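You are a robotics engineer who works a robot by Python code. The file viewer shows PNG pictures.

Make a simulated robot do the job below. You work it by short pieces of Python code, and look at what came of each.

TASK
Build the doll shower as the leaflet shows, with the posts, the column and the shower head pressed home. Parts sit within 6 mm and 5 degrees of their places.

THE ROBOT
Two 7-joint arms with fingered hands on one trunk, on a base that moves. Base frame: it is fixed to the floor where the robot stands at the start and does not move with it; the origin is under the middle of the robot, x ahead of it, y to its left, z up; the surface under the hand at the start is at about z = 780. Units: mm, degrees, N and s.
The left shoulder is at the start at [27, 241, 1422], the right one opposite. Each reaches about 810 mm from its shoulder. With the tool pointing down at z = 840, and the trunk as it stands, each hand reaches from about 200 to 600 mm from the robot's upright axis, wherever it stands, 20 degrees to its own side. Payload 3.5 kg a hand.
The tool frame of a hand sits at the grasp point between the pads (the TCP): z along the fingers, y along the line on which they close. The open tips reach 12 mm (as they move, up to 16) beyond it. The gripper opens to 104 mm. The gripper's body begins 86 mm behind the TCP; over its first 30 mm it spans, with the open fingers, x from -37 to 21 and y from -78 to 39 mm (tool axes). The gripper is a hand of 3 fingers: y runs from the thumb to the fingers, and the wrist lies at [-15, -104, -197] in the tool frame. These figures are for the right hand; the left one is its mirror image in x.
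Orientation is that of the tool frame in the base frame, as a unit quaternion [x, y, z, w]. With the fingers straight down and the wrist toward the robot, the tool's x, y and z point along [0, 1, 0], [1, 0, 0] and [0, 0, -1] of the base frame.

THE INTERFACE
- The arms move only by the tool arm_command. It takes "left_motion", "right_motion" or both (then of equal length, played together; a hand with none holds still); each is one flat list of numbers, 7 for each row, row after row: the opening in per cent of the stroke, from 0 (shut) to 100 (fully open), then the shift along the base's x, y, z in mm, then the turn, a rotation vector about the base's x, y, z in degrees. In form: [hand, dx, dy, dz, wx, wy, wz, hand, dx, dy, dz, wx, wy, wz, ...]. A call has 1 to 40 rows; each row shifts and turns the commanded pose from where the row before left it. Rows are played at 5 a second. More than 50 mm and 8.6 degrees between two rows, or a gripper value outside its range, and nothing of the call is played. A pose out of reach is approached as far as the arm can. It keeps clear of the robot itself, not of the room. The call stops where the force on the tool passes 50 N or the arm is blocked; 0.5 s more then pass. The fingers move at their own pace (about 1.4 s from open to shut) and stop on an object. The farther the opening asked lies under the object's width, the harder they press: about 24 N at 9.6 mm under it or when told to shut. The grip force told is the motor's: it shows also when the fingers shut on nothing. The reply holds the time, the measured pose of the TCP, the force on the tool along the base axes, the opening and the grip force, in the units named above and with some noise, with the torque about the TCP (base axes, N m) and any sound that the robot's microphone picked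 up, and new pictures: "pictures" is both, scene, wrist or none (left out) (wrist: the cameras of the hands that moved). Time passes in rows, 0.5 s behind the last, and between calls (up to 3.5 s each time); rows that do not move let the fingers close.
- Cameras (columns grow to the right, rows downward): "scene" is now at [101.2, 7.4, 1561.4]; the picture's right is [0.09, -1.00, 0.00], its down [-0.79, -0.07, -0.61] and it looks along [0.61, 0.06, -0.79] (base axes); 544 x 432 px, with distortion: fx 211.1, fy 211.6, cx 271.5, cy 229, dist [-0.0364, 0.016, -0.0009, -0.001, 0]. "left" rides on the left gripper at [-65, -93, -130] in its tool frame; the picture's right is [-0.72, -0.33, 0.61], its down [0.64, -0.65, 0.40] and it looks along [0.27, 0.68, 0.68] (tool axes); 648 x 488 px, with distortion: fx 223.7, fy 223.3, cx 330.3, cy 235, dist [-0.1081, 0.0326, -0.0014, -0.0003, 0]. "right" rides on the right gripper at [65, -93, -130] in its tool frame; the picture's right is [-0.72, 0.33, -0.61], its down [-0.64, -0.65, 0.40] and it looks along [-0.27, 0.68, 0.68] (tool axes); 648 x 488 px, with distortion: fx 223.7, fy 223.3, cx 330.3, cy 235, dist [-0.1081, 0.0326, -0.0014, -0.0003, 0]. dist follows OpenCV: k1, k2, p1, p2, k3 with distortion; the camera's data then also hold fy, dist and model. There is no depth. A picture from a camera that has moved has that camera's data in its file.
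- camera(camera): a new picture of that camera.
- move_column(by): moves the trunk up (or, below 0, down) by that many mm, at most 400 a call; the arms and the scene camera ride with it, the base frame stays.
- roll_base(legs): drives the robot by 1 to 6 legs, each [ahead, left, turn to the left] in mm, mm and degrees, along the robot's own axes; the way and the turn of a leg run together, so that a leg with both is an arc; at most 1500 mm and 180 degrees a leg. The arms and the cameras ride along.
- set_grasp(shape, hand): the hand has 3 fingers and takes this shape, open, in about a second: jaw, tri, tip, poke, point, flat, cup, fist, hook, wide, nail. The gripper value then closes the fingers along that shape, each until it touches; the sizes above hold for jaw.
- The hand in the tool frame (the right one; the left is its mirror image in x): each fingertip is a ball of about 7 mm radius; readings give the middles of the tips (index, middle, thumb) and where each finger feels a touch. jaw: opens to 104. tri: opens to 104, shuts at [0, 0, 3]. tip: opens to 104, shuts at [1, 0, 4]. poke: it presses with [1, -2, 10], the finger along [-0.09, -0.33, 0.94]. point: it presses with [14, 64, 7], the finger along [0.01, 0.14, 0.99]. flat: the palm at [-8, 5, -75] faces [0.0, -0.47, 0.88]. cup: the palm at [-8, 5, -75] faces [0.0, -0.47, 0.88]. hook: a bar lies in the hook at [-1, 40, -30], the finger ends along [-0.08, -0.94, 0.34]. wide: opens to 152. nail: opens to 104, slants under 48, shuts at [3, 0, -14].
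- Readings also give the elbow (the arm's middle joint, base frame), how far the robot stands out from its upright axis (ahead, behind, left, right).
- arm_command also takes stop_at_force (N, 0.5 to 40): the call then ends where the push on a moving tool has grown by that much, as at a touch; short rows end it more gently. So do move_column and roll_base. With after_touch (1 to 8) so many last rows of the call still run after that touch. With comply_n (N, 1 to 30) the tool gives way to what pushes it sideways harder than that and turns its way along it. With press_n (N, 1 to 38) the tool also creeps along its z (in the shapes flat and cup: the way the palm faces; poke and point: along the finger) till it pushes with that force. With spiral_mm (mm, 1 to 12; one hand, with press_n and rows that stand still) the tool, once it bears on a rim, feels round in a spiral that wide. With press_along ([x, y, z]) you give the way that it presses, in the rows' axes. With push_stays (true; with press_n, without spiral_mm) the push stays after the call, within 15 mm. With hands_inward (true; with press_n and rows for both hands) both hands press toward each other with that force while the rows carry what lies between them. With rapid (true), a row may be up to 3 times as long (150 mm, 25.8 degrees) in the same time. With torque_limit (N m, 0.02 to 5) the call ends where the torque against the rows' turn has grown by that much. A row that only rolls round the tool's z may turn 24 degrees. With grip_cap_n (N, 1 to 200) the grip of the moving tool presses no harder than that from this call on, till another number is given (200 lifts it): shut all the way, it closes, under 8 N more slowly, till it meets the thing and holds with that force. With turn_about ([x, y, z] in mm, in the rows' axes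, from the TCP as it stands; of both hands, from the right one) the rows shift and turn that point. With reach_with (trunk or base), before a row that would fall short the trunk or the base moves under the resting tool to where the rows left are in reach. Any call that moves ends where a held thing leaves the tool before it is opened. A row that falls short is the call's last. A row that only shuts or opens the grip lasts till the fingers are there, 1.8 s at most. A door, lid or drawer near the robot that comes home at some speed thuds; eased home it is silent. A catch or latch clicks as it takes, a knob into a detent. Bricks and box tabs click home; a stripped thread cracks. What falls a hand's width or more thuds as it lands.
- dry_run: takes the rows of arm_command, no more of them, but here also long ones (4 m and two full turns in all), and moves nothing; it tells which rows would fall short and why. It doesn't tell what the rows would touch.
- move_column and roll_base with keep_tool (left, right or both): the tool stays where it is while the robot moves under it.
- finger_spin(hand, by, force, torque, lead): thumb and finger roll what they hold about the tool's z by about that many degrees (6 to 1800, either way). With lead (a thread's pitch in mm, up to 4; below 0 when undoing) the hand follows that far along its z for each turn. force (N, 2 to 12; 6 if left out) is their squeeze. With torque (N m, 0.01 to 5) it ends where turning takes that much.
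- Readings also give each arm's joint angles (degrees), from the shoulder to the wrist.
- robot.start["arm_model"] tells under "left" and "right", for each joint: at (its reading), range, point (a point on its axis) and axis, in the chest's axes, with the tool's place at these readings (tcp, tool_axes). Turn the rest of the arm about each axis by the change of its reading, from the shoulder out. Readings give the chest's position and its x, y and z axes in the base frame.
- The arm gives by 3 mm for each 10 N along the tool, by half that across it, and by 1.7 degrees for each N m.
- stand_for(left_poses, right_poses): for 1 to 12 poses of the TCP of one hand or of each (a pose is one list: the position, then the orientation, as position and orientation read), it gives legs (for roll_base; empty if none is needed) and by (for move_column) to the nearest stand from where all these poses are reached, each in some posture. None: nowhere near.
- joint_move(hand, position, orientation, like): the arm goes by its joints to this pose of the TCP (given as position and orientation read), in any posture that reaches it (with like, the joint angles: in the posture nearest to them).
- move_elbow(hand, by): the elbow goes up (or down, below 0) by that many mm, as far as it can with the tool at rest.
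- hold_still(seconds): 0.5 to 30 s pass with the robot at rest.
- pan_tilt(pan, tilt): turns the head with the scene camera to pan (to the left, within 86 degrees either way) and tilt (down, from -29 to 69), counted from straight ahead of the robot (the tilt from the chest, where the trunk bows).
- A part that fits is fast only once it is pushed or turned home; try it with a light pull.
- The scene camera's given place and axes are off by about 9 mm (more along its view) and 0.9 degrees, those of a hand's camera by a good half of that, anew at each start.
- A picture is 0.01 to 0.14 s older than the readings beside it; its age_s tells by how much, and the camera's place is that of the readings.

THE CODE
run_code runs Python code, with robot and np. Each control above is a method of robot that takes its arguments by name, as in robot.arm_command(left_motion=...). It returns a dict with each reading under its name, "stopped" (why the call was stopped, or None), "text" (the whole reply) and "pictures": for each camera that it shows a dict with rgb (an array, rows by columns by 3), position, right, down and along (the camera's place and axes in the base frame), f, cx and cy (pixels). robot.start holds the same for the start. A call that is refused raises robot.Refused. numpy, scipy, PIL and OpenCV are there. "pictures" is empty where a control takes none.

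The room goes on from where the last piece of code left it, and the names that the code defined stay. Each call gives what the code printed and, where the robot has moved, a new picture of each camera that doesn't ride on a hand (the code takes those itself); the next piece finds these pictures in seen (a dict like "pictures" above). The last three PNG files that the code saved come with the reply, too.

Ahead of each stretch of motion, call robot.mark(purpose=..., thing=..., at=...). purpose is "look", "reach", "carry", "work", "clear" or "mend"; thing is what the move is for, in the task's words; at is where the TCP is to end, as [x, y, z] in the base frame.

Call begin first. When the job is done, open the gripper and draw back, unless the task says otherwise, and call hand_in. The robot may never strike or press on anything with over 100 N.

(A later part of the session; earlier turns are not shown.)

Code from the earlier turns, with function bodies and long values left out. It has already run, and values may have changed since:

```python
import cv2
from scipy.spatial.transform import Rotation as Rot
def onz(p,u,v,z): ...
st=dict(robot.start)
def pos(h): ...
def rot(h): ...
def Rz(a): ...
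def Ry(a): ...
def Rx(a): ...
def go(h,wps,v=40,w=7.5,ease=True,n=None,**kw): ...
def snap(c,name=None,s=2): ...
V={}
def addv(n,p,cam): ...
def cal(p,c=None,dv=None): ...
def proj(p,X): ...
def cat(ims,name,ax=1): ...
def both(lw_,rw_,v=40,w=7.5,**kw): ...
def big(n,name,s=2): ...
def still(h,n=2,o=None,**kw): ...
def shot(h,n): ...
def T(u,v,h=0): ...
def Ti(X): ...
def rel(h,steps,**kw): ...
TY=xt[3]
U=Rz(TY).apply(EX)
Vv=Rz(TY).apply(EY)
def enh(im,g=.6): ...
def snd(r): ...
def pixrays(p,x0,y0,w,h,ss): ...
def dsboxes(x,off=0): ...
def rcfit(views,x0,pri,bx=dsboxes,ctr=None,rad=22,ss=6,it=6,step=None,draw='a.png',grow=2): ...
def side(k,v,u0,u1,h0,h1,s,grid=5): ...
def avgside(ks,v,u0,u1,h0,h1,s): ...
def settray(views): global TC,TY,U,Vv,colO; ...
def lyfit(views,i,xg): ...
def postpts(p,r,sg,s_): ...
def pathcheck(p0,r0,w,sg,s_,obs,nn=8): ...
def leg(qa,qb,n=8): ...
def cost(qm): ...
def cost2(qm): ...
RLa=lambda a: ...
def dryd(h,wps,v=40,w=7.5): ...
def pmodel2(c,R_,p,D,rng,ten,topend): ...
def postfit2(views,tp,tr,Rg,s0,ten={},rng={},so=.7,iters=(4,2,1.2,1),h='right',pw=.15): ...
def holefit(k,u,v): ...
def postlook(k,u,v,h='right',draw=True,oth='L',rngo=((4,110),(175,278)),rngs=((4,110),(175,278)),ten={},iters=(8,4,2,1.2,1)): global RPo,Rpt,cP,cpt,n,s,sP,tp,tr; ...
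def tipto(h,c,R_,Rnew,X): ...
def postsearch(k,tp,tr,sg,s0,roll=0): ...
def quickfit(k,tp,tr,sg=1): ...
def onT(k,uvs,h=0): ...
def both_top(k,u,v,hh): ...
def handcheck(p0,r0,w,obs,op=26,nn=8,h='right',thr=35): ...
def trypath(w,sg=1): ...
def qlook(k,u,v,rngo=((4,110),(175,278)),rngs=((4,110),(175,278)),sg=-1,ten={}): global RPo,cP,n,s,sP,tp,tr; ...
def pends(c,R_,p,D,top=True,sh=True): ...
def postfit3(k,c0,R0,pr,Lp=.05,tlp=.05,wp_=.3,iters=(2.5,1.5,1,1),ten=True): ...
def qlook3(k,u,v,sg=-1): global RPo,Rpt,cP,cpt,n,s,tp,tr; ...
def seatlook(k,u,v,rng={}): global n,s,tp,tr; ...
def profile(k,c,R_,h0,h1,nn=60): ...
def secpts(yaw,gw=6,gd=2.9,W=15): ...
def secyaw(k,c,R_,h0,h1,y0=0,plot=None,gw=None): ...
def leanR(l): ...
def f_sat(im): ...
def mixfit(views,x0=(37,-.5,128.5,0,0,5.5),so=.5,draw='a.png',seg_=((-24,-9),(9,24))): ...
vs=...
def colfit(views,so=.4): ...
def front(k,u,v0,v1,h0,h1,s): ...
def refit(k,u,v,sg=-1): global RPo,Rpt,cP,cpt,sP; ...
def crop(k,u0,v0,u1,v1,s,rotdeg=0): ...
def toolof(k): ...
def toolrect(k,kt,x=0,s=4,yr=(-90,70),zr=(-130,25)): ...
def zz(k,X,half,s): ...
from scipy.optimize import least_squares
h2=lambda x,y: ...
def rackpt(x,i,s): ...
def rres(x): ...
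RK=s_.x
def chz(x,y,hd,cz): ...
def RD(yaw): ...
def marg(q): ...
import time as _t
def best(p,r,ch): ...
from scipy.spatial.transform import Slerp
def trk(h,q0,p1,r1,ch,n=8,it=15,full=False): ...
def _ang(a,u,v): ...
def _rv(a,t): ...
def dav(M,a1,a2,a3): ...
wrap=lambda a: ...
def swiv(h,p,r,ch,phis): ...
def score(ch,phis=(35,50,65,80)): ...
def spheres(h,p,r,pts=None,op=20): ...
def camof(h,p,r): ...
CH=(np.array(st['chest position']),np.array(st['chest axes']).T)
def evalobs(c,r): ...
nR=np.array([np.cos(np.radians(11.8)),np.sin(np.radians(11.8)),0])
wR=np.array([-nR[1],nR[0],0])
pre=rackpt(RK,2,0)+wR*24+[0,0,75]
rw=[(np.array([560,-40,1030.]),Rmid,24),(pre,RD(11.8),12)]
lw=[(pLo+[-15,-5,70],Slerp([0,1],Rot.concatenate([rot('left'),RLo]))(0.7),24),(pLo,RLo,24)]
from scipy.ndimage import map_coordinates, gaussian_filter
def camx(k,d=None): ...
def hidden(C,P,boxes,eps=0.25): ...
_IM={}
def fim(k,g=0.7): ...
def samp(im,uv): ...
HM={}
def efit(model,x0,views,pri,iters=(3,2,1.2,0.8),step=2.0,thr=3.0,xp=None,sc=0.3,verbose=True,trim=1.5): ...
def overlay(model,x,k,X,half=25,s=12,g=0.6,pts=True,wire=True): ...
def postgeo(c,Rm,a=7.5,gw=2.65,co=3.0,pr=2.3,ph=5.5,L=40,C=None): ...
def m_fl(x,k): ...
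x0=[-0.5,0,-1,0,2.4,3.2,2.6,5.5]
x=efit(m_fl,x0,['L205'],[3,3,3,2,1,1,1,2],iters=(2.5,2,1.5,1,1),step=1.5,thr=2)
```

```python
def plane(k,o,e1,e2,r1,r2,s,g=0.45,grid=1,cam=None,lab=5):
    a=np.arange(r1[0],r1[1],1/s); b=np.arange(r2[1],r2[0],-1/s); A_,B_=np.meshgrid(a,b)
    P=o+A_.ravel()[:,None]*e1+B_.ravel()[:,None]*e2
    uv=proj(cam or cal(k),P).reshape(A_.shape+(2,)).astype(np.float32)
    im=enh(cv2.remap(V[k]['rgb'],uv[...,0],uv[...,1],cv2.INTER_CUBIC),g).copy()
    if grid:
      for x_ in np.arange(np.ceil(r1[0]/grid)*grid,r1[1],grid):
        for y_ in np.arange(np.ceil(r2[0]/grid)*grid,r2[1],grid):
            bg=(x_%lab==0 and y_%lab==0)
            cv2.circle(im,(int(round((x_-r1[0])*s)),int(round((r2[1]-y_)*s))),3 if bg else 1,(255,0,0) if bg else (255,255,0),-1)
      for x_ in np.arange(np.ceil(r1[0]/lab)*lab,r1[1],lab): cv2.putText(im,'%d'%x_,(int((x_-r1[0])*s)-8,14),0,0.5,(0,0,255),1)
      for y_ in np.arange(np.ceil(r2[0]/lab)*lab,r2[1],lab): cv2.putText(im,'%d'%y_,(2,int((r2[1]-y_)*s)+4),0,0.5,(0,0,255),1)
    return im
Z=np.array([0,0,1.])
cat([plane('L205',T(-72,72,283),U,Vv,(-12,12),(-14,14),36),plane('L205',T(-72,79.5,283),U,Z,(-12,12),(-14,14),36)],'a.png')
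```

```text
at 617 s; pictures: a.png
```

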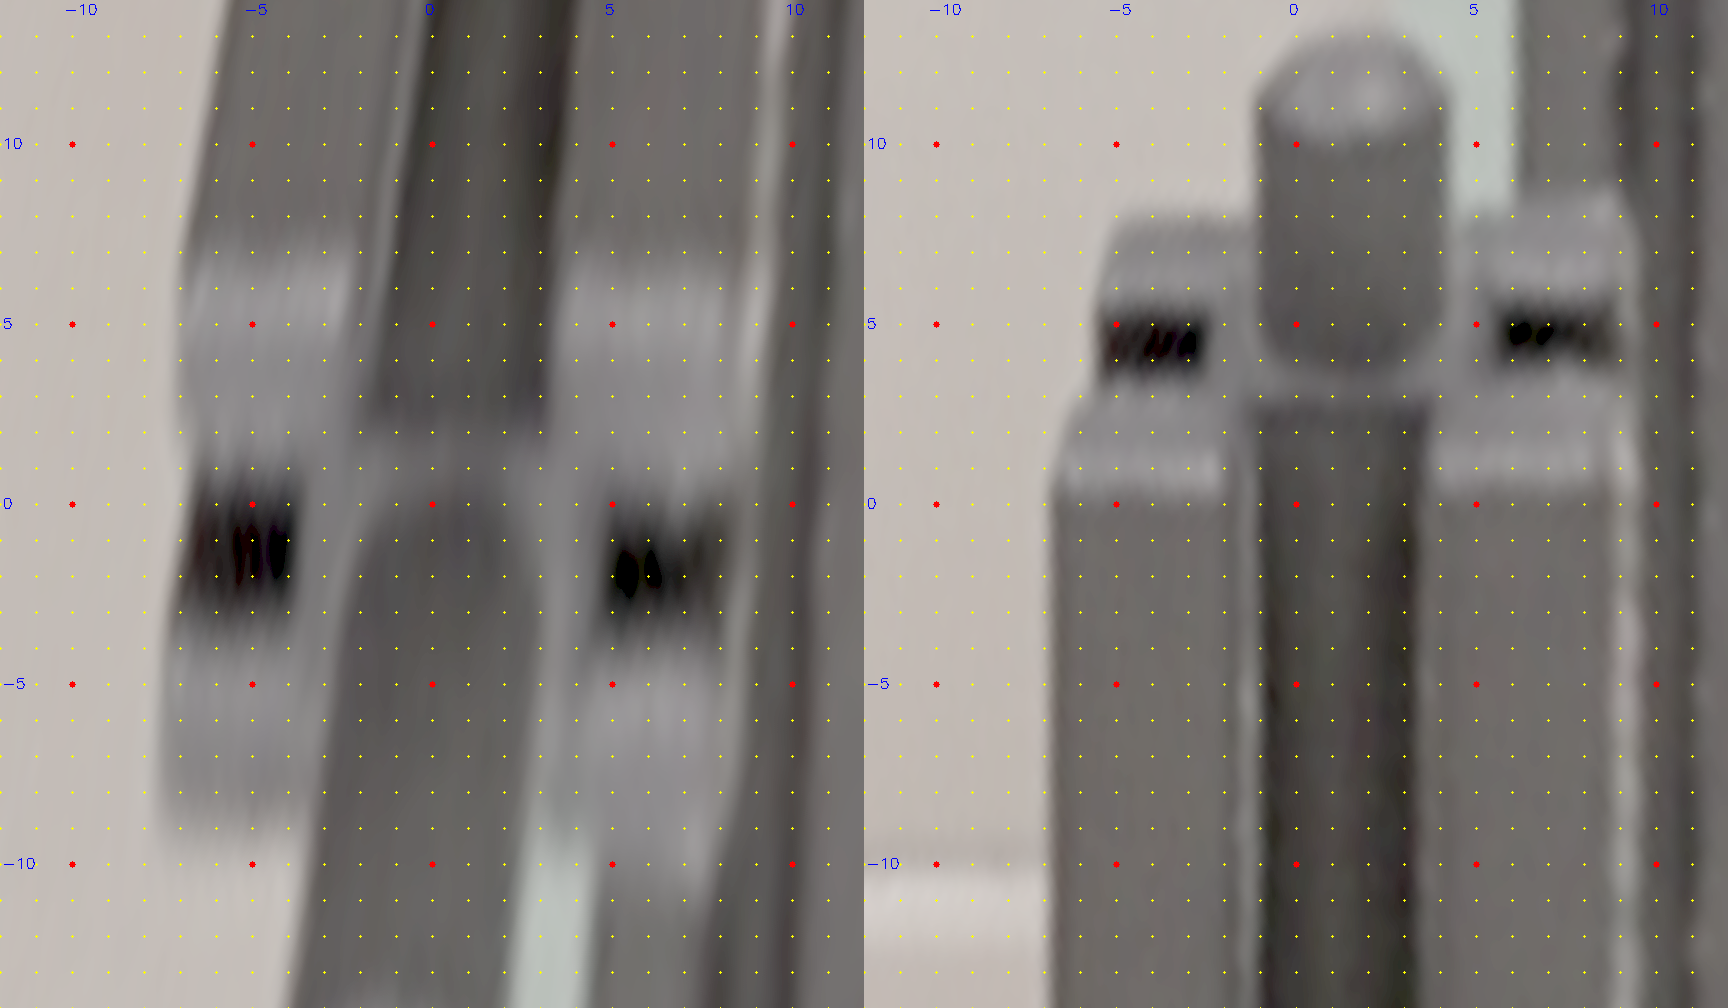

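```python
def pangeo(c,Rm,W,H,t,grid=False,C=None):
    """c: middle of top edge; Rm columns: along wall (x), normal (y), down (z)"""
    cs=np.array([[sx*W/2,sy*t/2,z] for sx in (-1,1) for sy in (-1,1) for z in (0,H)]); A=[];B=[];pol=[]
    for i in range(8):
        for b in (1,2,4):
            if not i&b: A.append(cs[i]);B.append(cs[i|b]);pol.append(0)
    if grid:
        sy=np.sign((Rm.T@(C-c))[1])
        for j in range(1,5):
            A.append([-W/2+W*j/5,sy*t/2,0]);B.append([-W/2+W*j/5,sy*t/2,H]);pol.append(2)
            A.append([-W/2,sy*t/2,H*j/5]);B.append([W/2,sy*t/2,H*j/5]);pol.append(2)
    return c+np.array(A)@Rm.T,c+np.array(B)@Rm.T,pol,[(c+Rm@[0,0,H/2],Rm,[W/2,t/2,H/2])]
def pR(yaw,lean=0,roll=0): return (RD(yaw)*Rx(lean)*Ry(roll)).as_matrix()
def handmask(pts):
    m=np.ones((488,648),np.uint8); cv2.fillPoly(m,[np.array(pts,np.int32)],0); return m
HM['right']=handmask([(648,230),(480,192),(420,178),(395,183),(345,215),(315,255),(303,298),(315,316),(362,336),(445,305),(480,365),(530,420),(580,488),(648,488)])
HM['left']=handmask([(0,215),(100,225),(250,182),(280,195),(345,245),(362,305),(310,338),(235,305),(165,385),(115,488),(0,488)])
for k in ['R4','R5','R6','R7','R8']: HM[k]=V[k]['m']
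vs=['R205','R5','R6','R8','R4']
def m_rack(x,k):
    j=vs.index(k); cam=camx(k,x[17+6*j:23+6*j]); A=[];B=[];pol=[];bx=[]
    for i,(o,H) in enumerate([(0,x[3]),(1,x[3]),(2,x[2])]):
        s,wv,ln,yw=x[5+4*i:9+4*i]; Rm=pR(11.8+yw,ln); c=np.array([590,-310,x[4]])+nR*s+wR*wv-Rm[:,2]*H
        a,b,p_,b_=pangeo(c,Rm,x[0],H,x[1]); A+=list(a);B+=list(b);pol+=p_;bx+=b_
        bx.append((c+Rm[:,2]*(H-6),Rm,[42,7,6]))
    return cam,np.array(A),np.array(B),pol,bx
# start offset of the new view from picked corners
for (i,s),uv in {(0,1):(369,697),(0,-1):(574,808),(1,1):(414,638),(1,-1):(598,750),(2,1):(496,553),(2,-1):(696,694),(3,1):(532,502),(4,1):(564,460),(5,1):(591,425),(6,1):(614,397),(7,1):(664,341)}.items():
    X=rackpt(RK,i,s); d=onz(cal('R205'),*h2(*uv),X[2])-X; print(i,s,np.round([d@nR,d@wR],1))
```

```text
Traceback (most recent call last):
  File "code427", line 18, in <module>
    for k in ['R4','R5','R6','R7','R8']: HM[k]=V[k]['m']
                                               ~~~~^^^^^
KeyError: 'm'
at 617 s; pictures: none, as the robot has not moved
```

```python
vs=['R205','R5','R6','R8','R4']
def m_rack(x,k):
    j=vs.index(k); cam=camx(k,x[17+6*j:23+6*j]); A=[];B=[];pol=[];bx=[]
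    for i,(o,H) in enumerate([(0,x[3]),(1,x[3]),(2,x[2])]):
        s,wv,ln,yw=x[5+4*i:9+4*i]; Rm=pR(11.8+yw,ln); c=np.array([590,-310,x[4]])+nR*s+wR*wv-Rm[:,2]*H
        a,b,p_,b_=pangeo(c,Rm,x[0],H,x[1]); A+=list(a);B+=list(b);pol+=p_;bx+=b_
        bx.append((c+Rm[:,2]*(H-6),Rm,[42,7,6]))
    return cam,np.array(A),np.array(B),pol,bx
for (i,s),uv in {(0,1):(369,697),(0,-1):(574,808),(1,1):(414,638),(1,-1):(598,750),(2,1):(496,553),(2,-1):(696,694),(3,1):(532,502),(4,1):(564,460),(5,1):(591,425),(6,1):(614,397),(7,1):(664,341)}.items():
    X=rackpt(RK,i,s); d=onz(cal('R205'),*h2(*uv),X[2])-X; print(i,s,np.round([d@nR,d@wR],1))
x0=np.r_[133,3.3,119,40,783,-1.4,-19.7,0,0,32.1,-19.2,0,0,68.4,-18.6,0,0,np.zeros(30)]
cat([overlay(m_rack,x0,'R205',(270,330),(100,90),5,0.9,False),overlay(m_rack,x0,'R6',(200,120),(100,90),5,0.9,False)],'a.png')
```

```text
0 1 [-0.1  2.1]
0 -1 [0.9 1.3]
1 1 [1.3 1.3]
1 -1 [1.6 0.6]
2 1 [-0.3  0.2]
2 -1 [-0.4 -1.5]
3 1 [-0.7  0.7]
4 1 [-0.4  0.2]
5 1 [ 1.3 -0.2]
6 1 [ 0.7 -0.9]
7 1 [ 3.1 -0.5]
at 617 s; pictures: a.png
```

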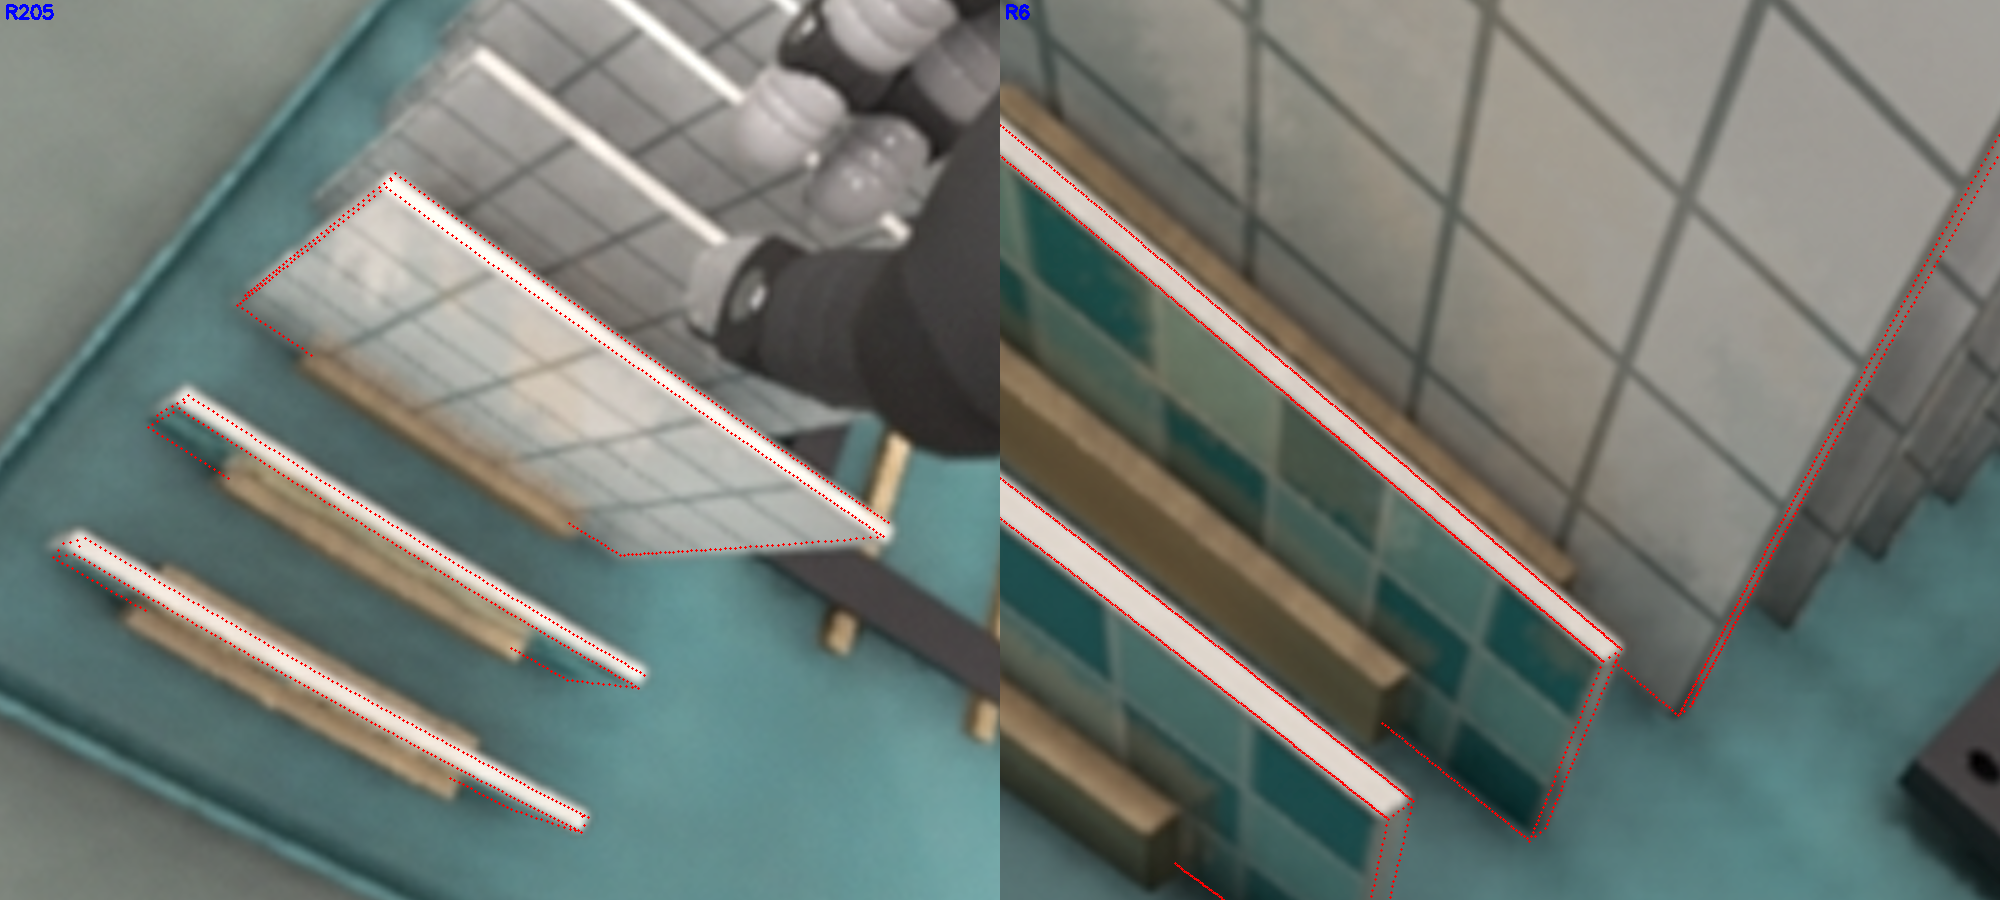

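```python
pri=np.r_[3,1,4,3,1.5,[3,3,2,1]*3,[.7,.7,.7,.1,.1,.1],[1.5,1.5,.7,.1,.1,.2]*4]
t0=_t.time(); xr=efit(m_rack,x0,vs,pri,iters=(2,1.5,1,0.8),step=3); print(np.round(xr[:5],2),np.round(efit.sd[:5],2),np.round(xr[5:17].reshape(3,4),2),np.round(xr[17:].reshape(-1,6),2),_t.time()-t0)
cat([overlay(m_rack,xr,'R205',(270,330),(100,90),5,0.9,True),overlay(m_rack,xr,'R6',(200,150),(100,90),5,0.9,True)],'a.png')
Rm=pR(11.8+xr[16],xr[15]); c1=np.array([590,-310,xr[4]])+nR*xr[13]+wR*xr[14]-Rm[:,2]*xr[2]; print(c1, rackpt(RK,2,0))
```

```text
R205 n281 mad0.09 R5 n548 mad0.10 R6 n370 mad0.08 R8 n366 mad0.09 R4 n232 mad0.06
[134.14   4.15 119.63  39.39 783.1 ] [0.37 0.03 0.51 0.36 0.81] [[ -0.59 -18.05  -0.31   0.03]
 [ 33.63 -18.02  -0.45   0.01]
 [ 67.71 -17.8   -0.1   -0.03]] [[ 0.25  0.03 -0.65  0.    0.03 -0.01]
 [-0.01 -0.74  0.18  0.1   0.01  0.02]
 [ 0.04  0.13  0.54  0.02 -0.01  0.14]
 [-0.69 -0.34 -0.27 -0.13 -0.04 -0.03]
 [-0.69 -0.15  0.18  0.01  0.01 -0.02]] 21.792829275131226
[ 659.72 -313.61  902.73] [ 660.75 -314.17  901.87]
at 617 s; pictures: a.png
```

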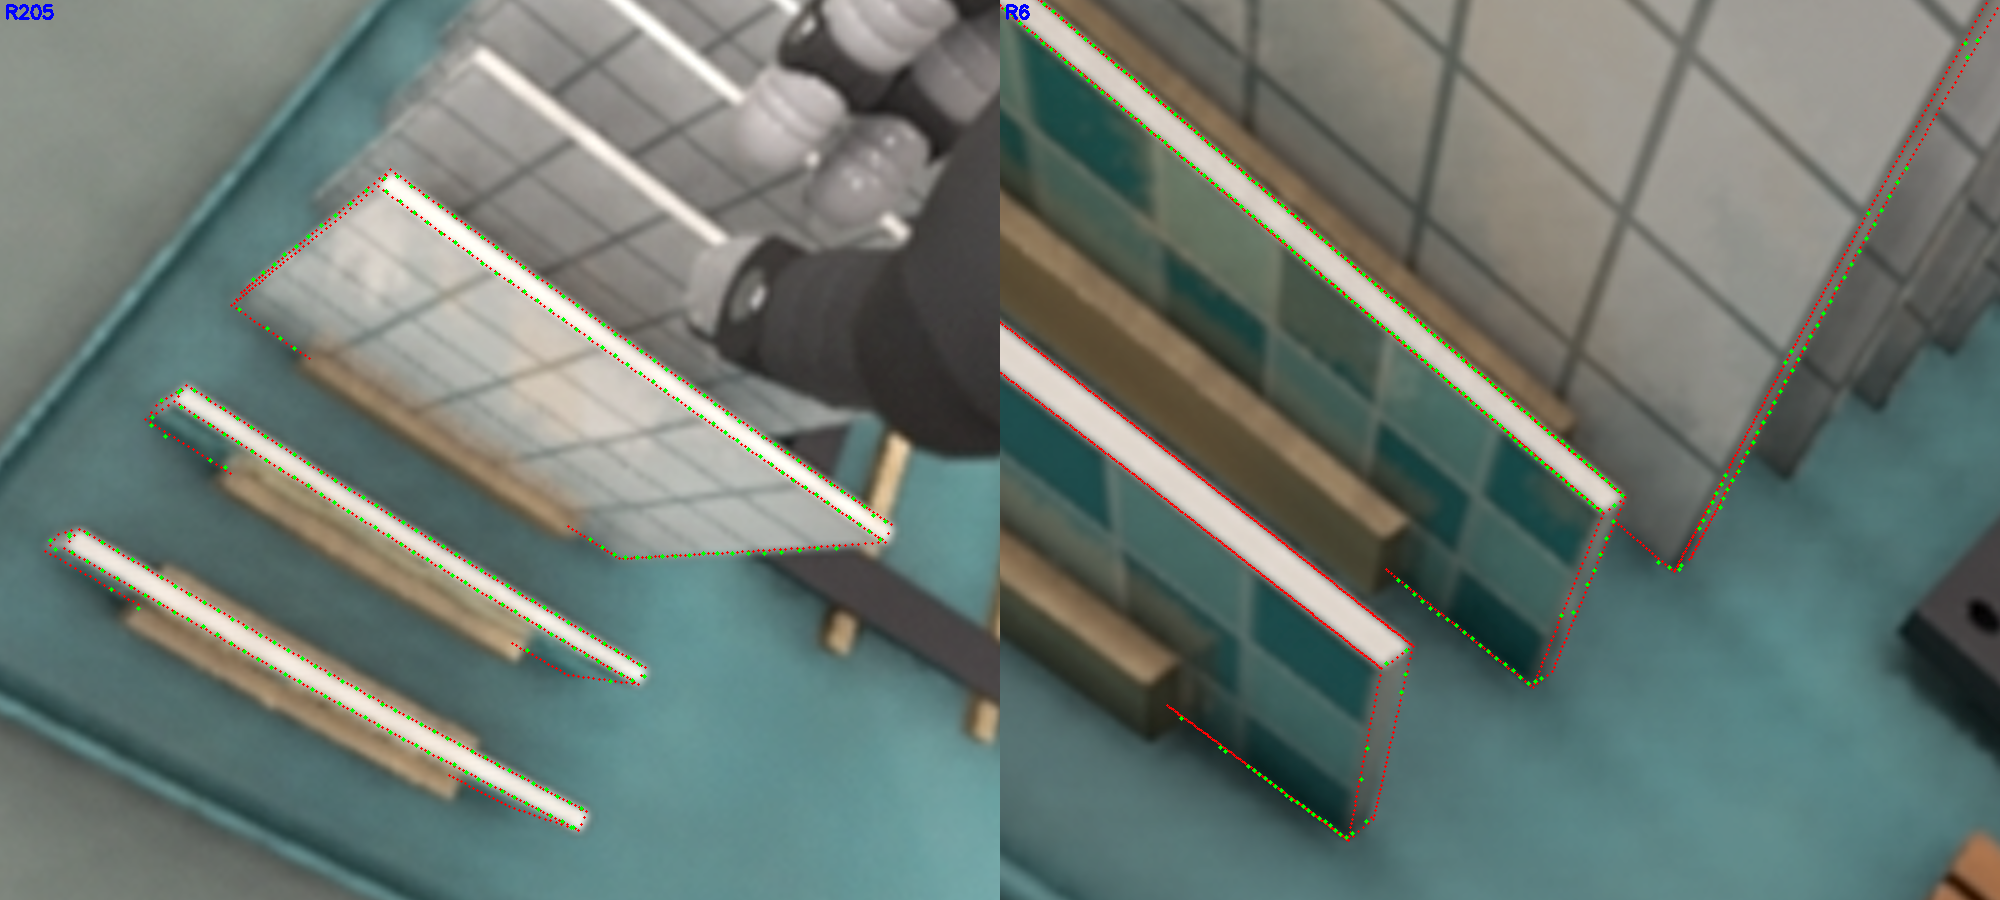

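```python
PW,PH,SH,PT=134.0,120.0,40.0,3.8
g1=c1+wR*24-nR*1.5
go('right',[(g1+[0,0,18],RD(11.8),9)],v=25)
shot('right','R206'); print(st['right_fingertips'])
def m_one(H):
    def m(x,k):
        cam=camx(k); Rm=pR(x[3],x[4],x[5]); a,b,p_,b_=pangeo(x[:3],Rm,PW,H,4.1); b_=b_+[(x[:3]+Rm[:,2]*(H-6),Rm,[42,7,6])]
        return cam,a,b,p_,b_
    return m
x=efit(m_one(120),np.r_[c1,11.8,0,0],['R206'],[3,3,1,1,1,.3],iters=(2,1.5,1,.8),step=3); print(np.round(x,2),np.round(efit.sd,2))
tp,tr=toolof('R206'); print('in tool',np.round(tr.inv().apply(x[:3]-tp),1))
cat([overlay(m_one(120),x,'R206',(300,310),(120,90),6,0.9)],'a.png')
```

```text
t 617.9 stopped None
right [ 654.5 -289.5  919.3] rv [-0.16  0.16 11.61] F [0.5, 0.2, -0.5] M [0.0, 0.02, 0.02] w 10.2 gf 0.0 J [-37.4, 43.8, 33.0, 80.1, 74.0, -36.6, -27.8]
[[5.9, 12.2, 3.9], [-10.9, 11.9, 2.9], [-0.2, -11.4, 4.0]]
  R206 n86 mad0.18
[ 658.8  -313.45  903.76   11.85   -0.53    0.04] [0.27 0.14 0.42 0.11 0.15 0.15]
in tool [-24.7   0.7  15.7]
at 618 s; pictures: scene, a.png
```

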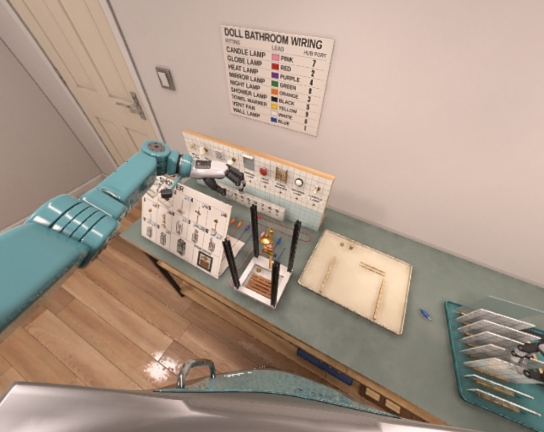

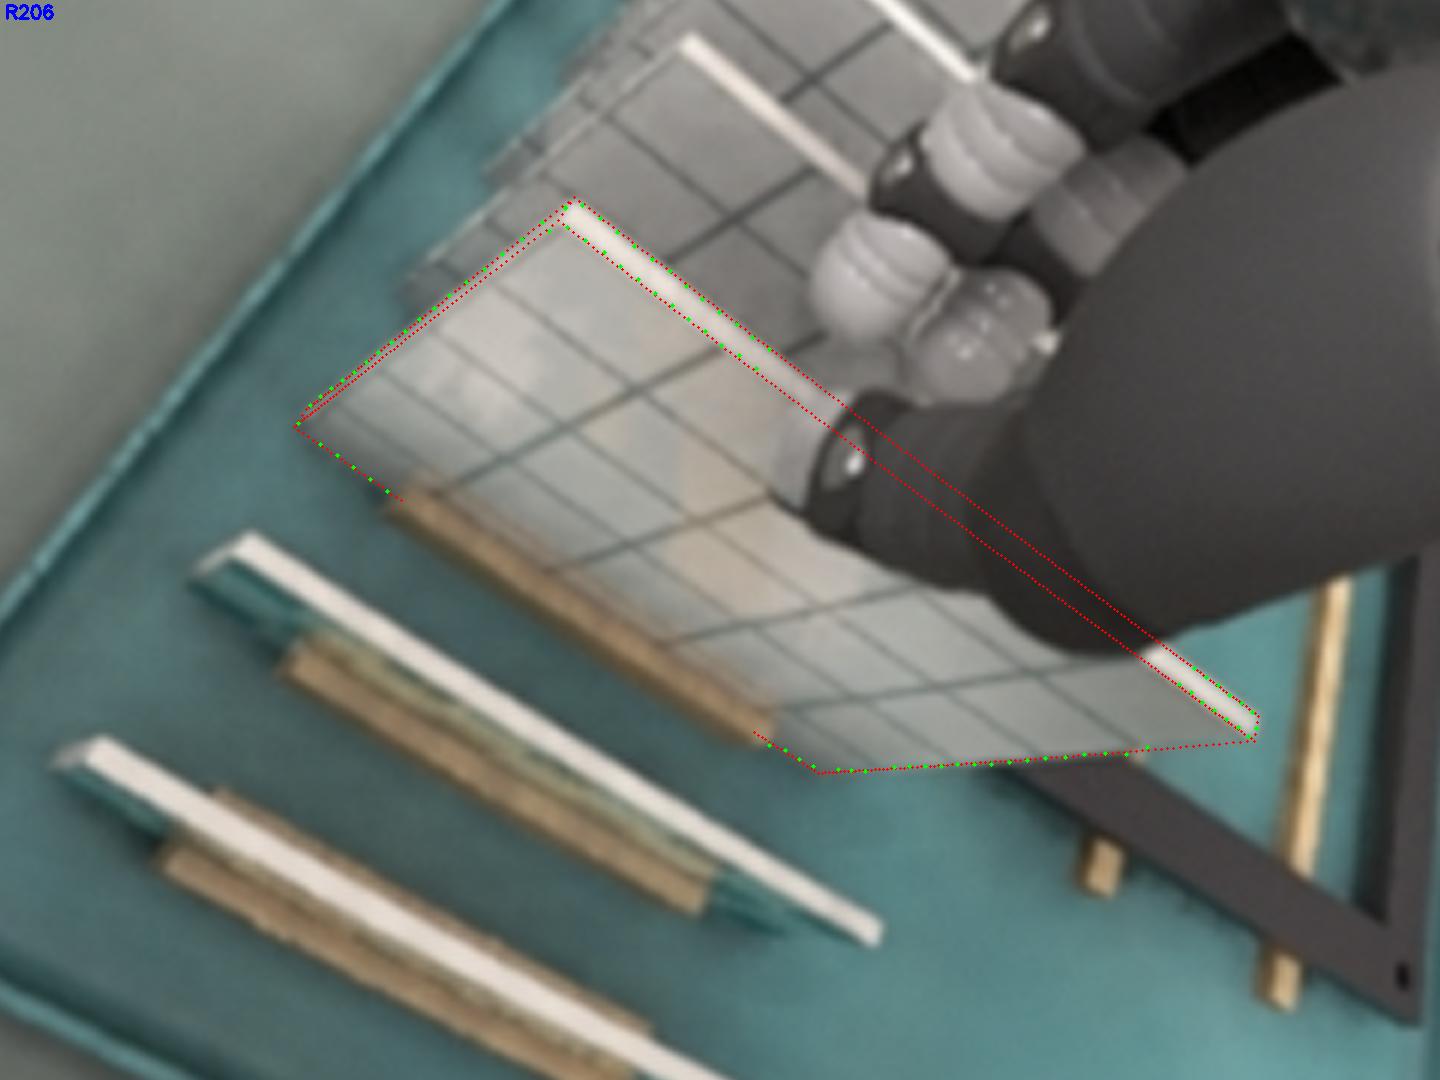

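```python
r=rel('right',[(-0.3,-0.1,-8),(-0.2,0,-8),(0,0,-7)],stop_at_force=2.5)
print(r['stopped'],r.get('right_touch'))
if not r['stopped']:
    r=still('right',3,o=0,grip_cap_n=12)
    print(r['text'][:900]); shot('right','R207')
    x=efit(m_one(120),x,['R207'],[3,3,1.5,1,2,.3],iters=(2.5,1.5,1,.8),step=3); print(np.round(x,2),np.round(efit.sd,2))
    tp,tr=toolof('R207'); print('in tool',np.round(tr.inv().apply(x[:3]-tp),1))
    cat([overlay(m_one(120),x,'R207',(300,310),(120,90),6,0.9)],'a.png')
```

```text
t 619.1 stopped None
right [ 654.2 -291.1  897.4] rv [-0.16  0.16 11.61] F [0.2, 0.2, -0.5] M [-0.01, 0.02, 0.0] w 9.4 gf 0.1 J [-33.6, 42.8, 29.9, 75.2, 75.7, -34.9, -32.4]
None None
t 620.3 stopped None
right [ 654.2 -291.3  897.5] rv [-0.16  0.16 11.61] F [0.2, -0.5, -0.4] M [0.05, -0.02, -0.02] w 1.2 gf 12.1 J [-33.6, 42.8, 29.9, 75.2, 75.7, -34.9, -32.3]
  touch right [[6.1, 0.7, 4.3], [-10.5, 1.2, 3.0], [-0.2, -3.0, 3.7]] tips [[6.5, 3.8, 3.9], [-11.3, 6.5, 2.5], [-0.2, -8.1, 2.8]]
clock: 620.3
left_position: [625.2, 573.8, 1103.8]
left_orientation: [0.919, 0.294, 0.124, 0.232]
left_wrist_force: [-0.9, 1.1, -0.8]
left_mean force: [-0.09, 0.12, -0.24]
left_moment: [0.01, -0.02, 0.0]
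left_grip_width: 25.0
left_finger_force: 0.0
left_shape: tri
left_fingertips: [[-8.9, 19.9, 4.4], [9.4, 20.1, 3.0], [0.0, -19.8, 2.8]]
left_joint angles: [60.0, 20.4, -37.9, 34.4, 109.7, -74.8, -94.6]
left_elbow: [272.7, 595.0, 1268.6]
right_position: [654.2, -291.3, 897.5]
right_orientation: [0.632, 0.775, -0.002, 0.0]
right_wrist_force: [0.2, -0.5, -0.4]
right_mean force: [0.1, -0.16, 0.12]
right_moment: [0.05, -0.02, -0.02]
right_grip_width: 1.2
right_finger_force: 12.1
right_shape: jaw
right_fingertips: [[6.5, 3.8, 3.9], [-11.3, 6.5, 2.5], [-0.2, -8.1, 2.8]]
right_touch: [[6.1, 0.7, 4.3], [-10.5, 1.2, 3.0], [-0.2, -3.0, 3.7]]
right_joint angles: [-33.6, 42.8, 29.9, 75.2, 75.7, -34.9,
  R207 n95 mad0.12
[ 656.03 -313.47  904.67   12.14   -1.58    0.18] [0.31 0.12 0.44 0.1  0.13 0.13]
in tool [-24.7  -1.6  -6.5]
at 620 s; pictures: scene, a.png
```

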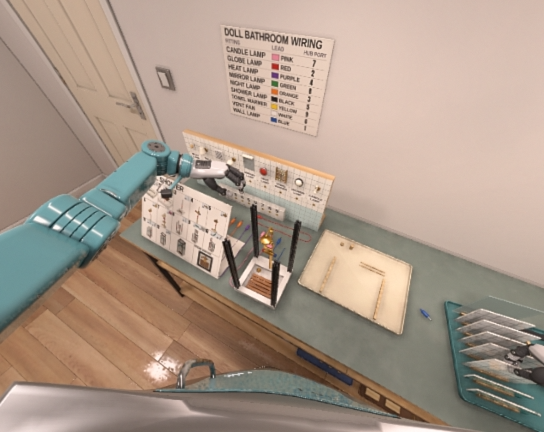

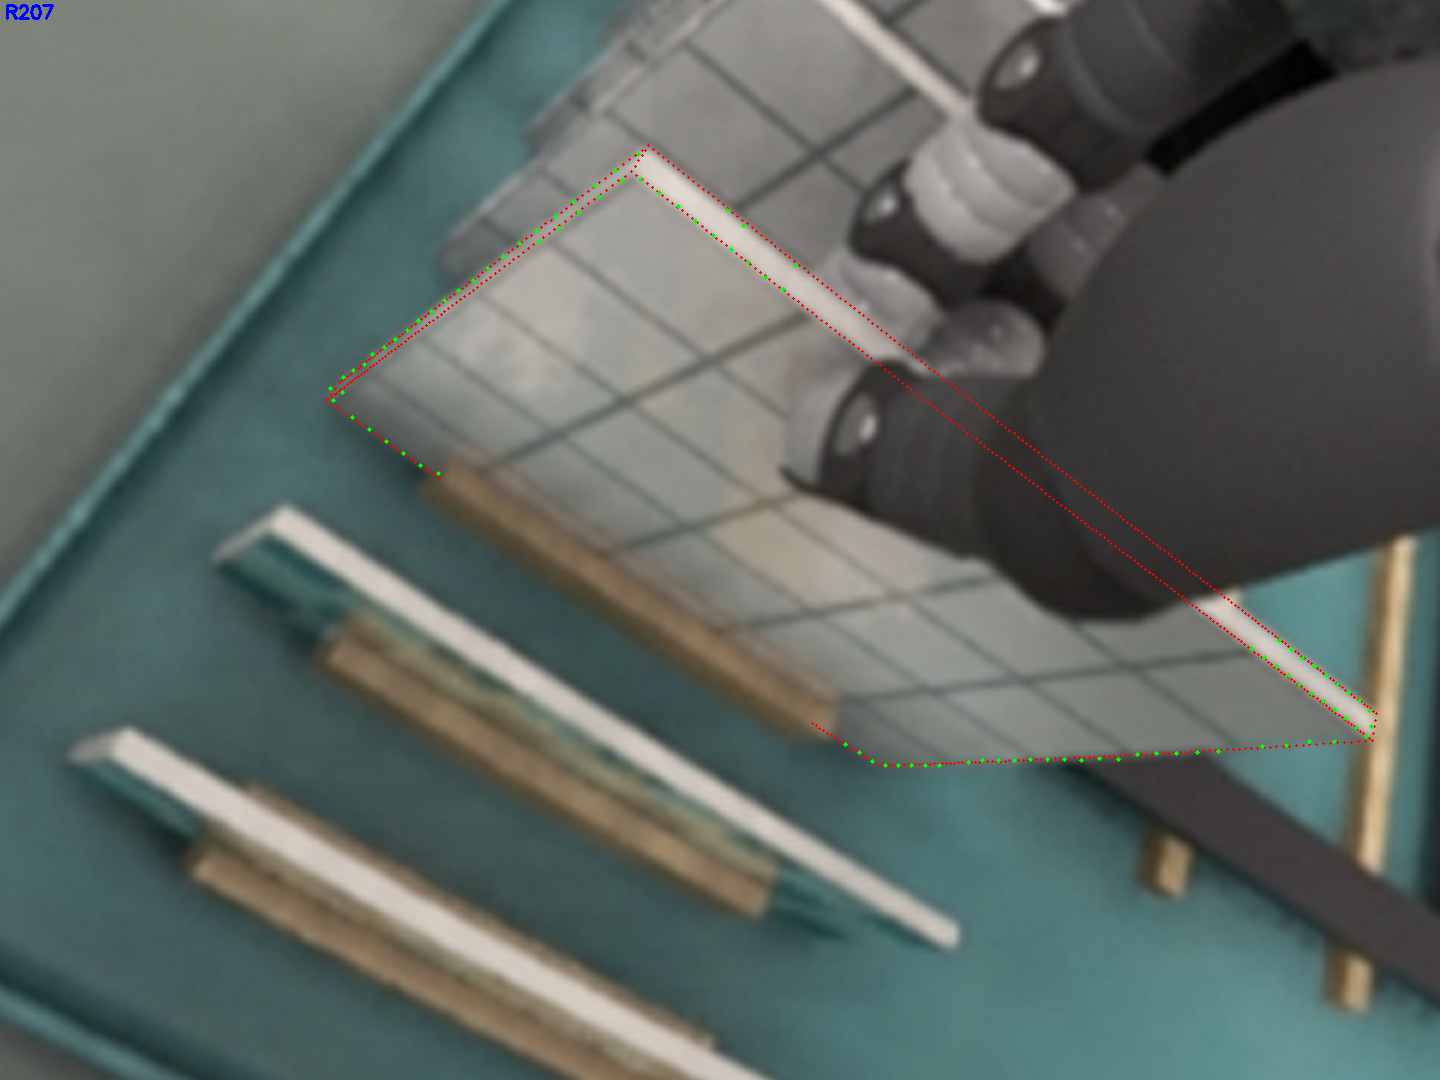

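```python
robot.mark(purpose='carry',thing='tile panel',at=list(map(float,T(72,24,195))))
p_=pos('right'); r_=RD(11.8)
r=go('right',[(p_+[0,0,16],r_,0,6),(p_+[0,0,135]+wR*10,r_,0,25)],v=25)
print(r.get('right_touch'),r['right_fingertips'])
shot('right','R208')
def m_hand(H,t=4.1):
    def m(x,k):
        tp,tr=toolof(k); Rm=(tr*Rz(x[3])*Rx(x[4])*Ry(x[5])).as_matrix(); a,b,p_,b_=pangeo(tp+tr.apply(x[:3]),Rm,PW,H,t)
        return camx(k),a,b,p_,b_
    return m
xh=np.array([-24.7,-1.6,-6.5,0,0,0])
cat([overlay(m_hand(120),xh,'R208',(300,310),(120,90),6,0.9,False)],'a.png')
```

```text
t 622.5 stopped None
right [ 650.2 -279.8 1033.9] rv [-0.08  0.08 12.02] F [0.0, -0.6, 0.1] M [-0.01, -0.03, 0.0] w 0.5 gf 11.9 J [-49.1, 44.0, 51.5, 100.2, 69.9, -50.9, -13.9]
  touch right [[4.8, 0.8, 3.7], [-10.7, 1.4, 3.6], [0.3, -3.3, 2.7]] tips [[5.2, 4.5, 3.9], [-11.3, 6.5, 2.5], [-0.2, -8.1, 2.8]]
[[4.8, 0.8, 3.7], [-10.7, 1.4, 3.6], [0.3, -3.3, 2.7]] [[5.2, 4.5, 3.9], [-11.3, 6.5, 2.5], [-0.2, -8.1, 2.8]]
at 623 s; pictures: scene, a.png
```

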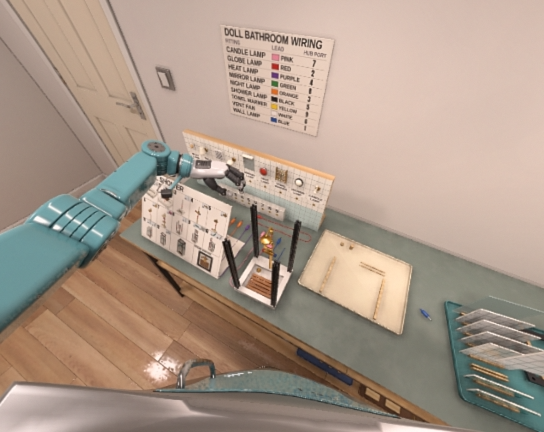

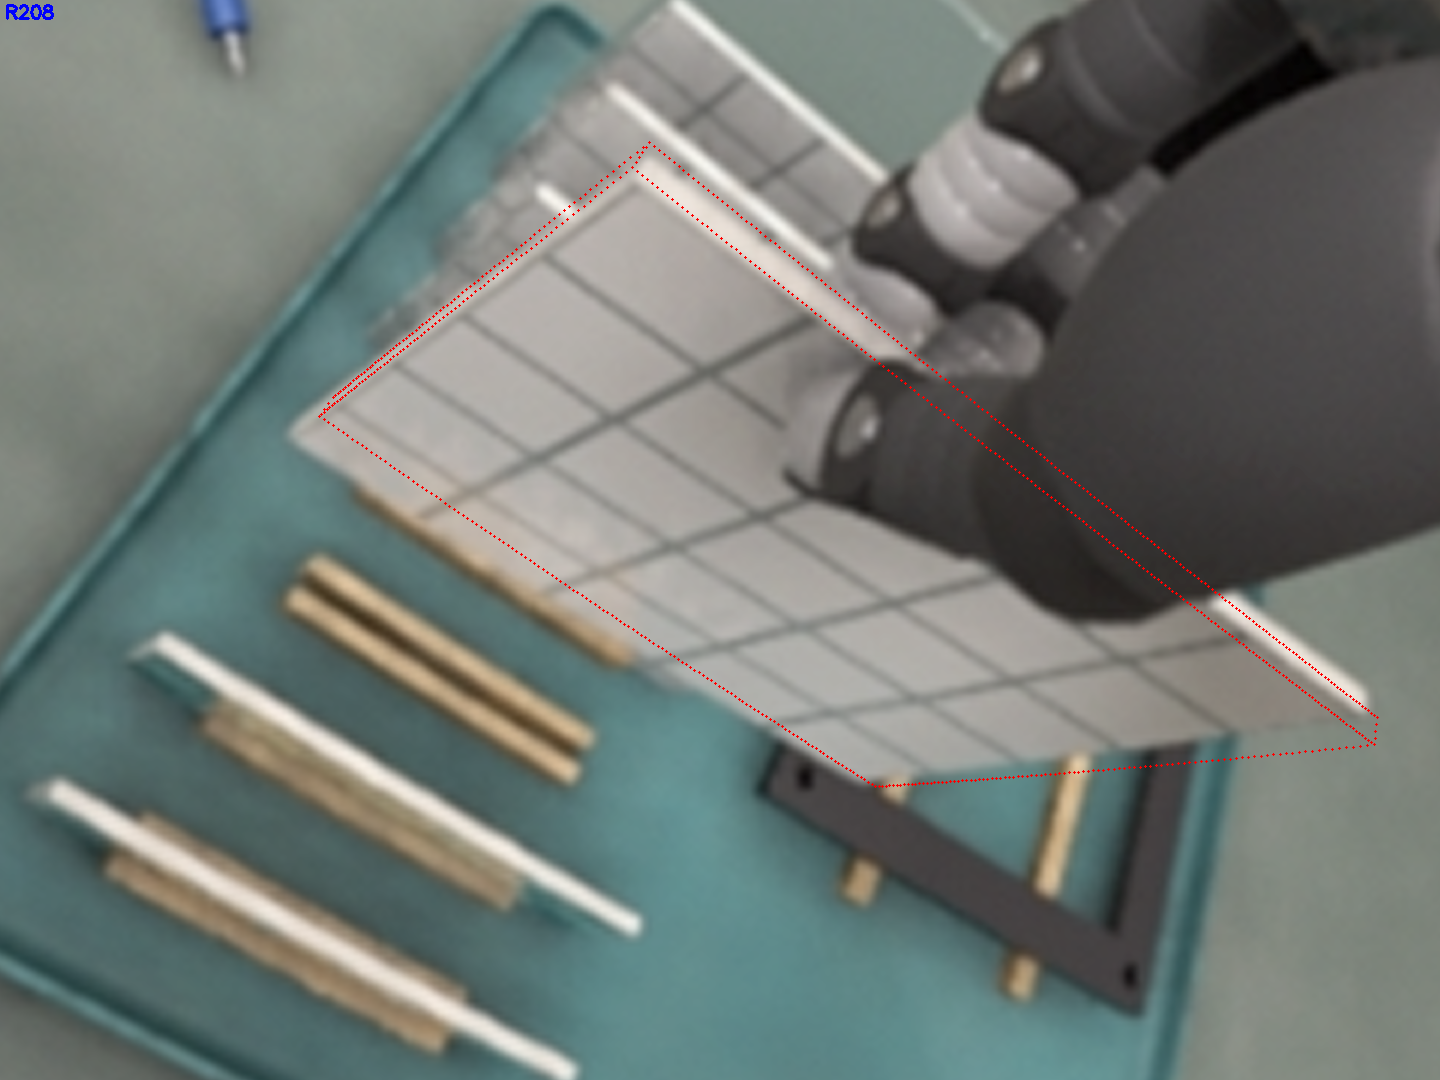

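```python
def escore(model,x,k,step=4):
    cam,A,B,pol,bx=model(x,k); L=np.linalg.norm(B-A,axis=1); n=np.maximum((L/step).astype(int),1); I=np.repeat(np.arange(len(A)),n); t=np.concatenate([(np.arange(m)+.5)/m for m in n])
    P=A[I]+(B[I]-A[I])*t[:,None]; ok=~hidden(np.array(cam['position']),P,bx); P=P[ok];I=I[ok]
    uv=proj(cam,P); tg=proj(cam,P+(B[I]-A[I])*1e-3)-uv; tg/=np.linalg.norm(tg,axis=1)[:,None]; nn=np.c_[-tg[:,1],tg[:,0]]
    mk=HM.get(k,HM.get(V[k]['cam'])); ok=(uv[:,0]>3)&(uv[:,1]>3)&(uv[:,0]<644)&(uv[:,1]<484)
    if mk is not None: ok[ok]=mk[uv[ok,1].astype(int),uv[ok,0].astype(int)]>0
    im=fim(k); a=samp(im,uv+nn*1.3); b=samp(im,uv-nn*1.3); c=samp(im,uv); pl=np.array(pol)[I]
    e=np.where(pl==2,np.maximum(((a+b)/2-c).mean(1),0)*2,np.linalg.norm(a-b,axis=1)/1.73)
    return np.sqrt(e[ok]).sum()
def coarse(model,x,views,sig,n=1500,seed=0):
    g=np.random.default_rng(seed); sig=np.array(sig,float); f=lambda y:sum(escore(model,y,k) for k in views); pop=[(f(x),np.array(x,float))]
    for i in range(n//2): y=x+g.uniform(-1,1,len(x))*sig; pop.append((f(y),y))
    for rd in range(5):
        pop.sort(key=lambda a:-a[0]); pop=pop[:6]
        for i in range(n//10): y=pop[i%6][1]+g.normal(0,1,len(x))*sig*0.25*0.6**rd; pop.append((f(y),y))
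    return max(pop,key=lambda a:a[0])[1]
t0=_t.time(); x=coarse(m_hand(120),xh,['R208'],[1,1,1,4,5,3]); print(np.round(x,2),_t.time()-t0)
xh=efit(m_hand(120),x,['R208'],[3,3,3,3,3,3],iters=(1.5,1,.8),step=3); print(np.round(xh,2),np.round(efit.sd,2))
tp,tr=toolof('R208'); Rm=(tr*Rz(xh[3])*Rx(xh[4])*Ry(xh[5])).as_matrix(); c=tp+tr.apply(xh[:3])
cat([overlay(m_hand(120),xh,'R208',(300,310),(120,90),5,0.9),plane('R208',c-Rm[:,1]*2,Rm[:,0],-Rm[:,2],(-75,75),(-130,10),5,0.9,grid=10,lab=20)],'a.png')
```

```text
[-24.68  -1.11  -6.66  -3.32   2.23   1.98] 3.241032123565674
  R208 n116 mad0.14
[-25.31  -0.22  -5.8   -3.03   2.33   1.78] [0.12 0.24 0.35 0.09 0.09 0.1 ]
at 623 s; pictures: a.png
```

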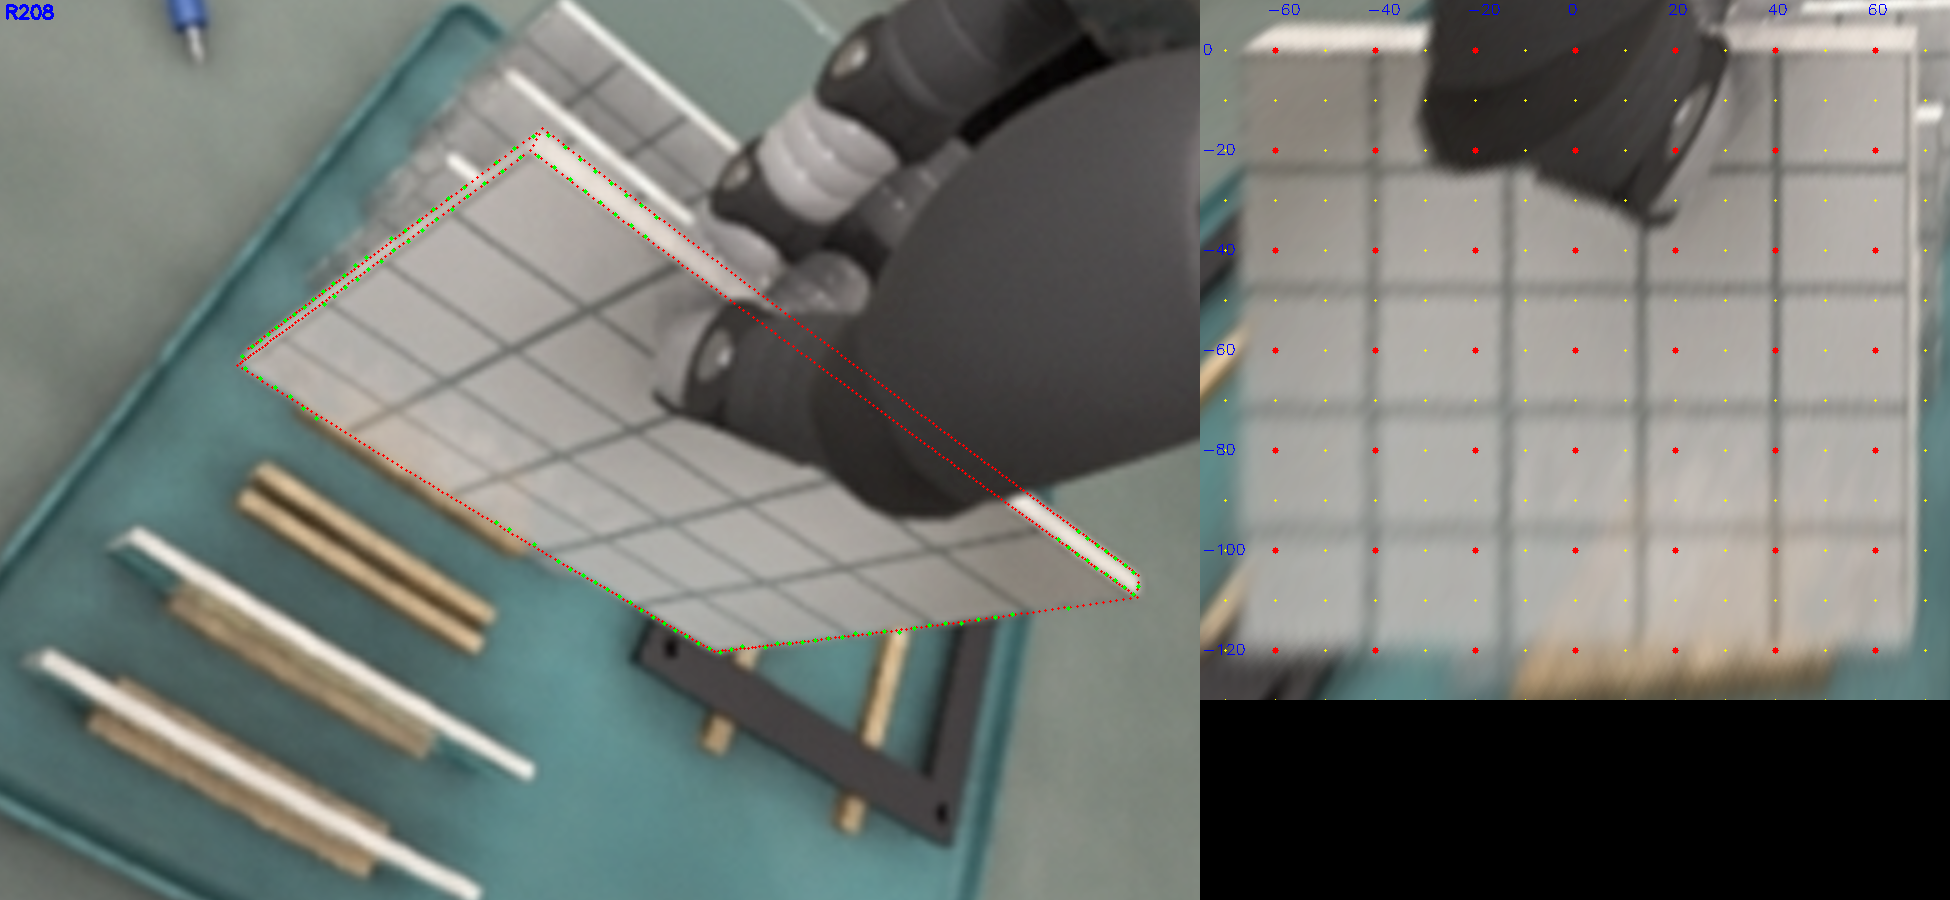

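```python
def inh(xh): return np.array(xh[:3]),Rz(xh[3])*Rx(xh[4])*Ry(xh[5])
def toolfor(c,Rp,xh):
    t,Ri=inh(xh); Rt=Rp*Ri.inv(); return c-Rt.apply(t),Rt
ph,Rh=toolfor(T(72,0,283.5+25+120),RD(TY),xh); print(ph,Ti(ph))
w=[(np.array([640,-20,1190.]),Slerp([0,1],Rot.concatenate([rot('right'),Rh]))(.5),0),(np.array([630,220,ph[2]+8]),Rh,0),(ph,Rh,0,30)]
dryd('right',w,40,7.5)
for p__,r__,*_ in w:
    print([np.round(o[0]) for o in swiv('right',p__,r__,CH,[50,80])])
```

```text
[ 623.73  455.54 1224.56] [ 73.79  25.07 421.99]
rows 23
Traceback (most recent call last):
  File "code434", line 8, in <module>
    print([np.round(o[0]) for o in swiv('right',p__,r__,CH,[50,80])])
                                   ~~~~^^^^^^^^^^^^^^^^^^^^^^^^^^^^
TypeError: 'NoneType' object is not iterable
at 623 s; pictures: scene
```

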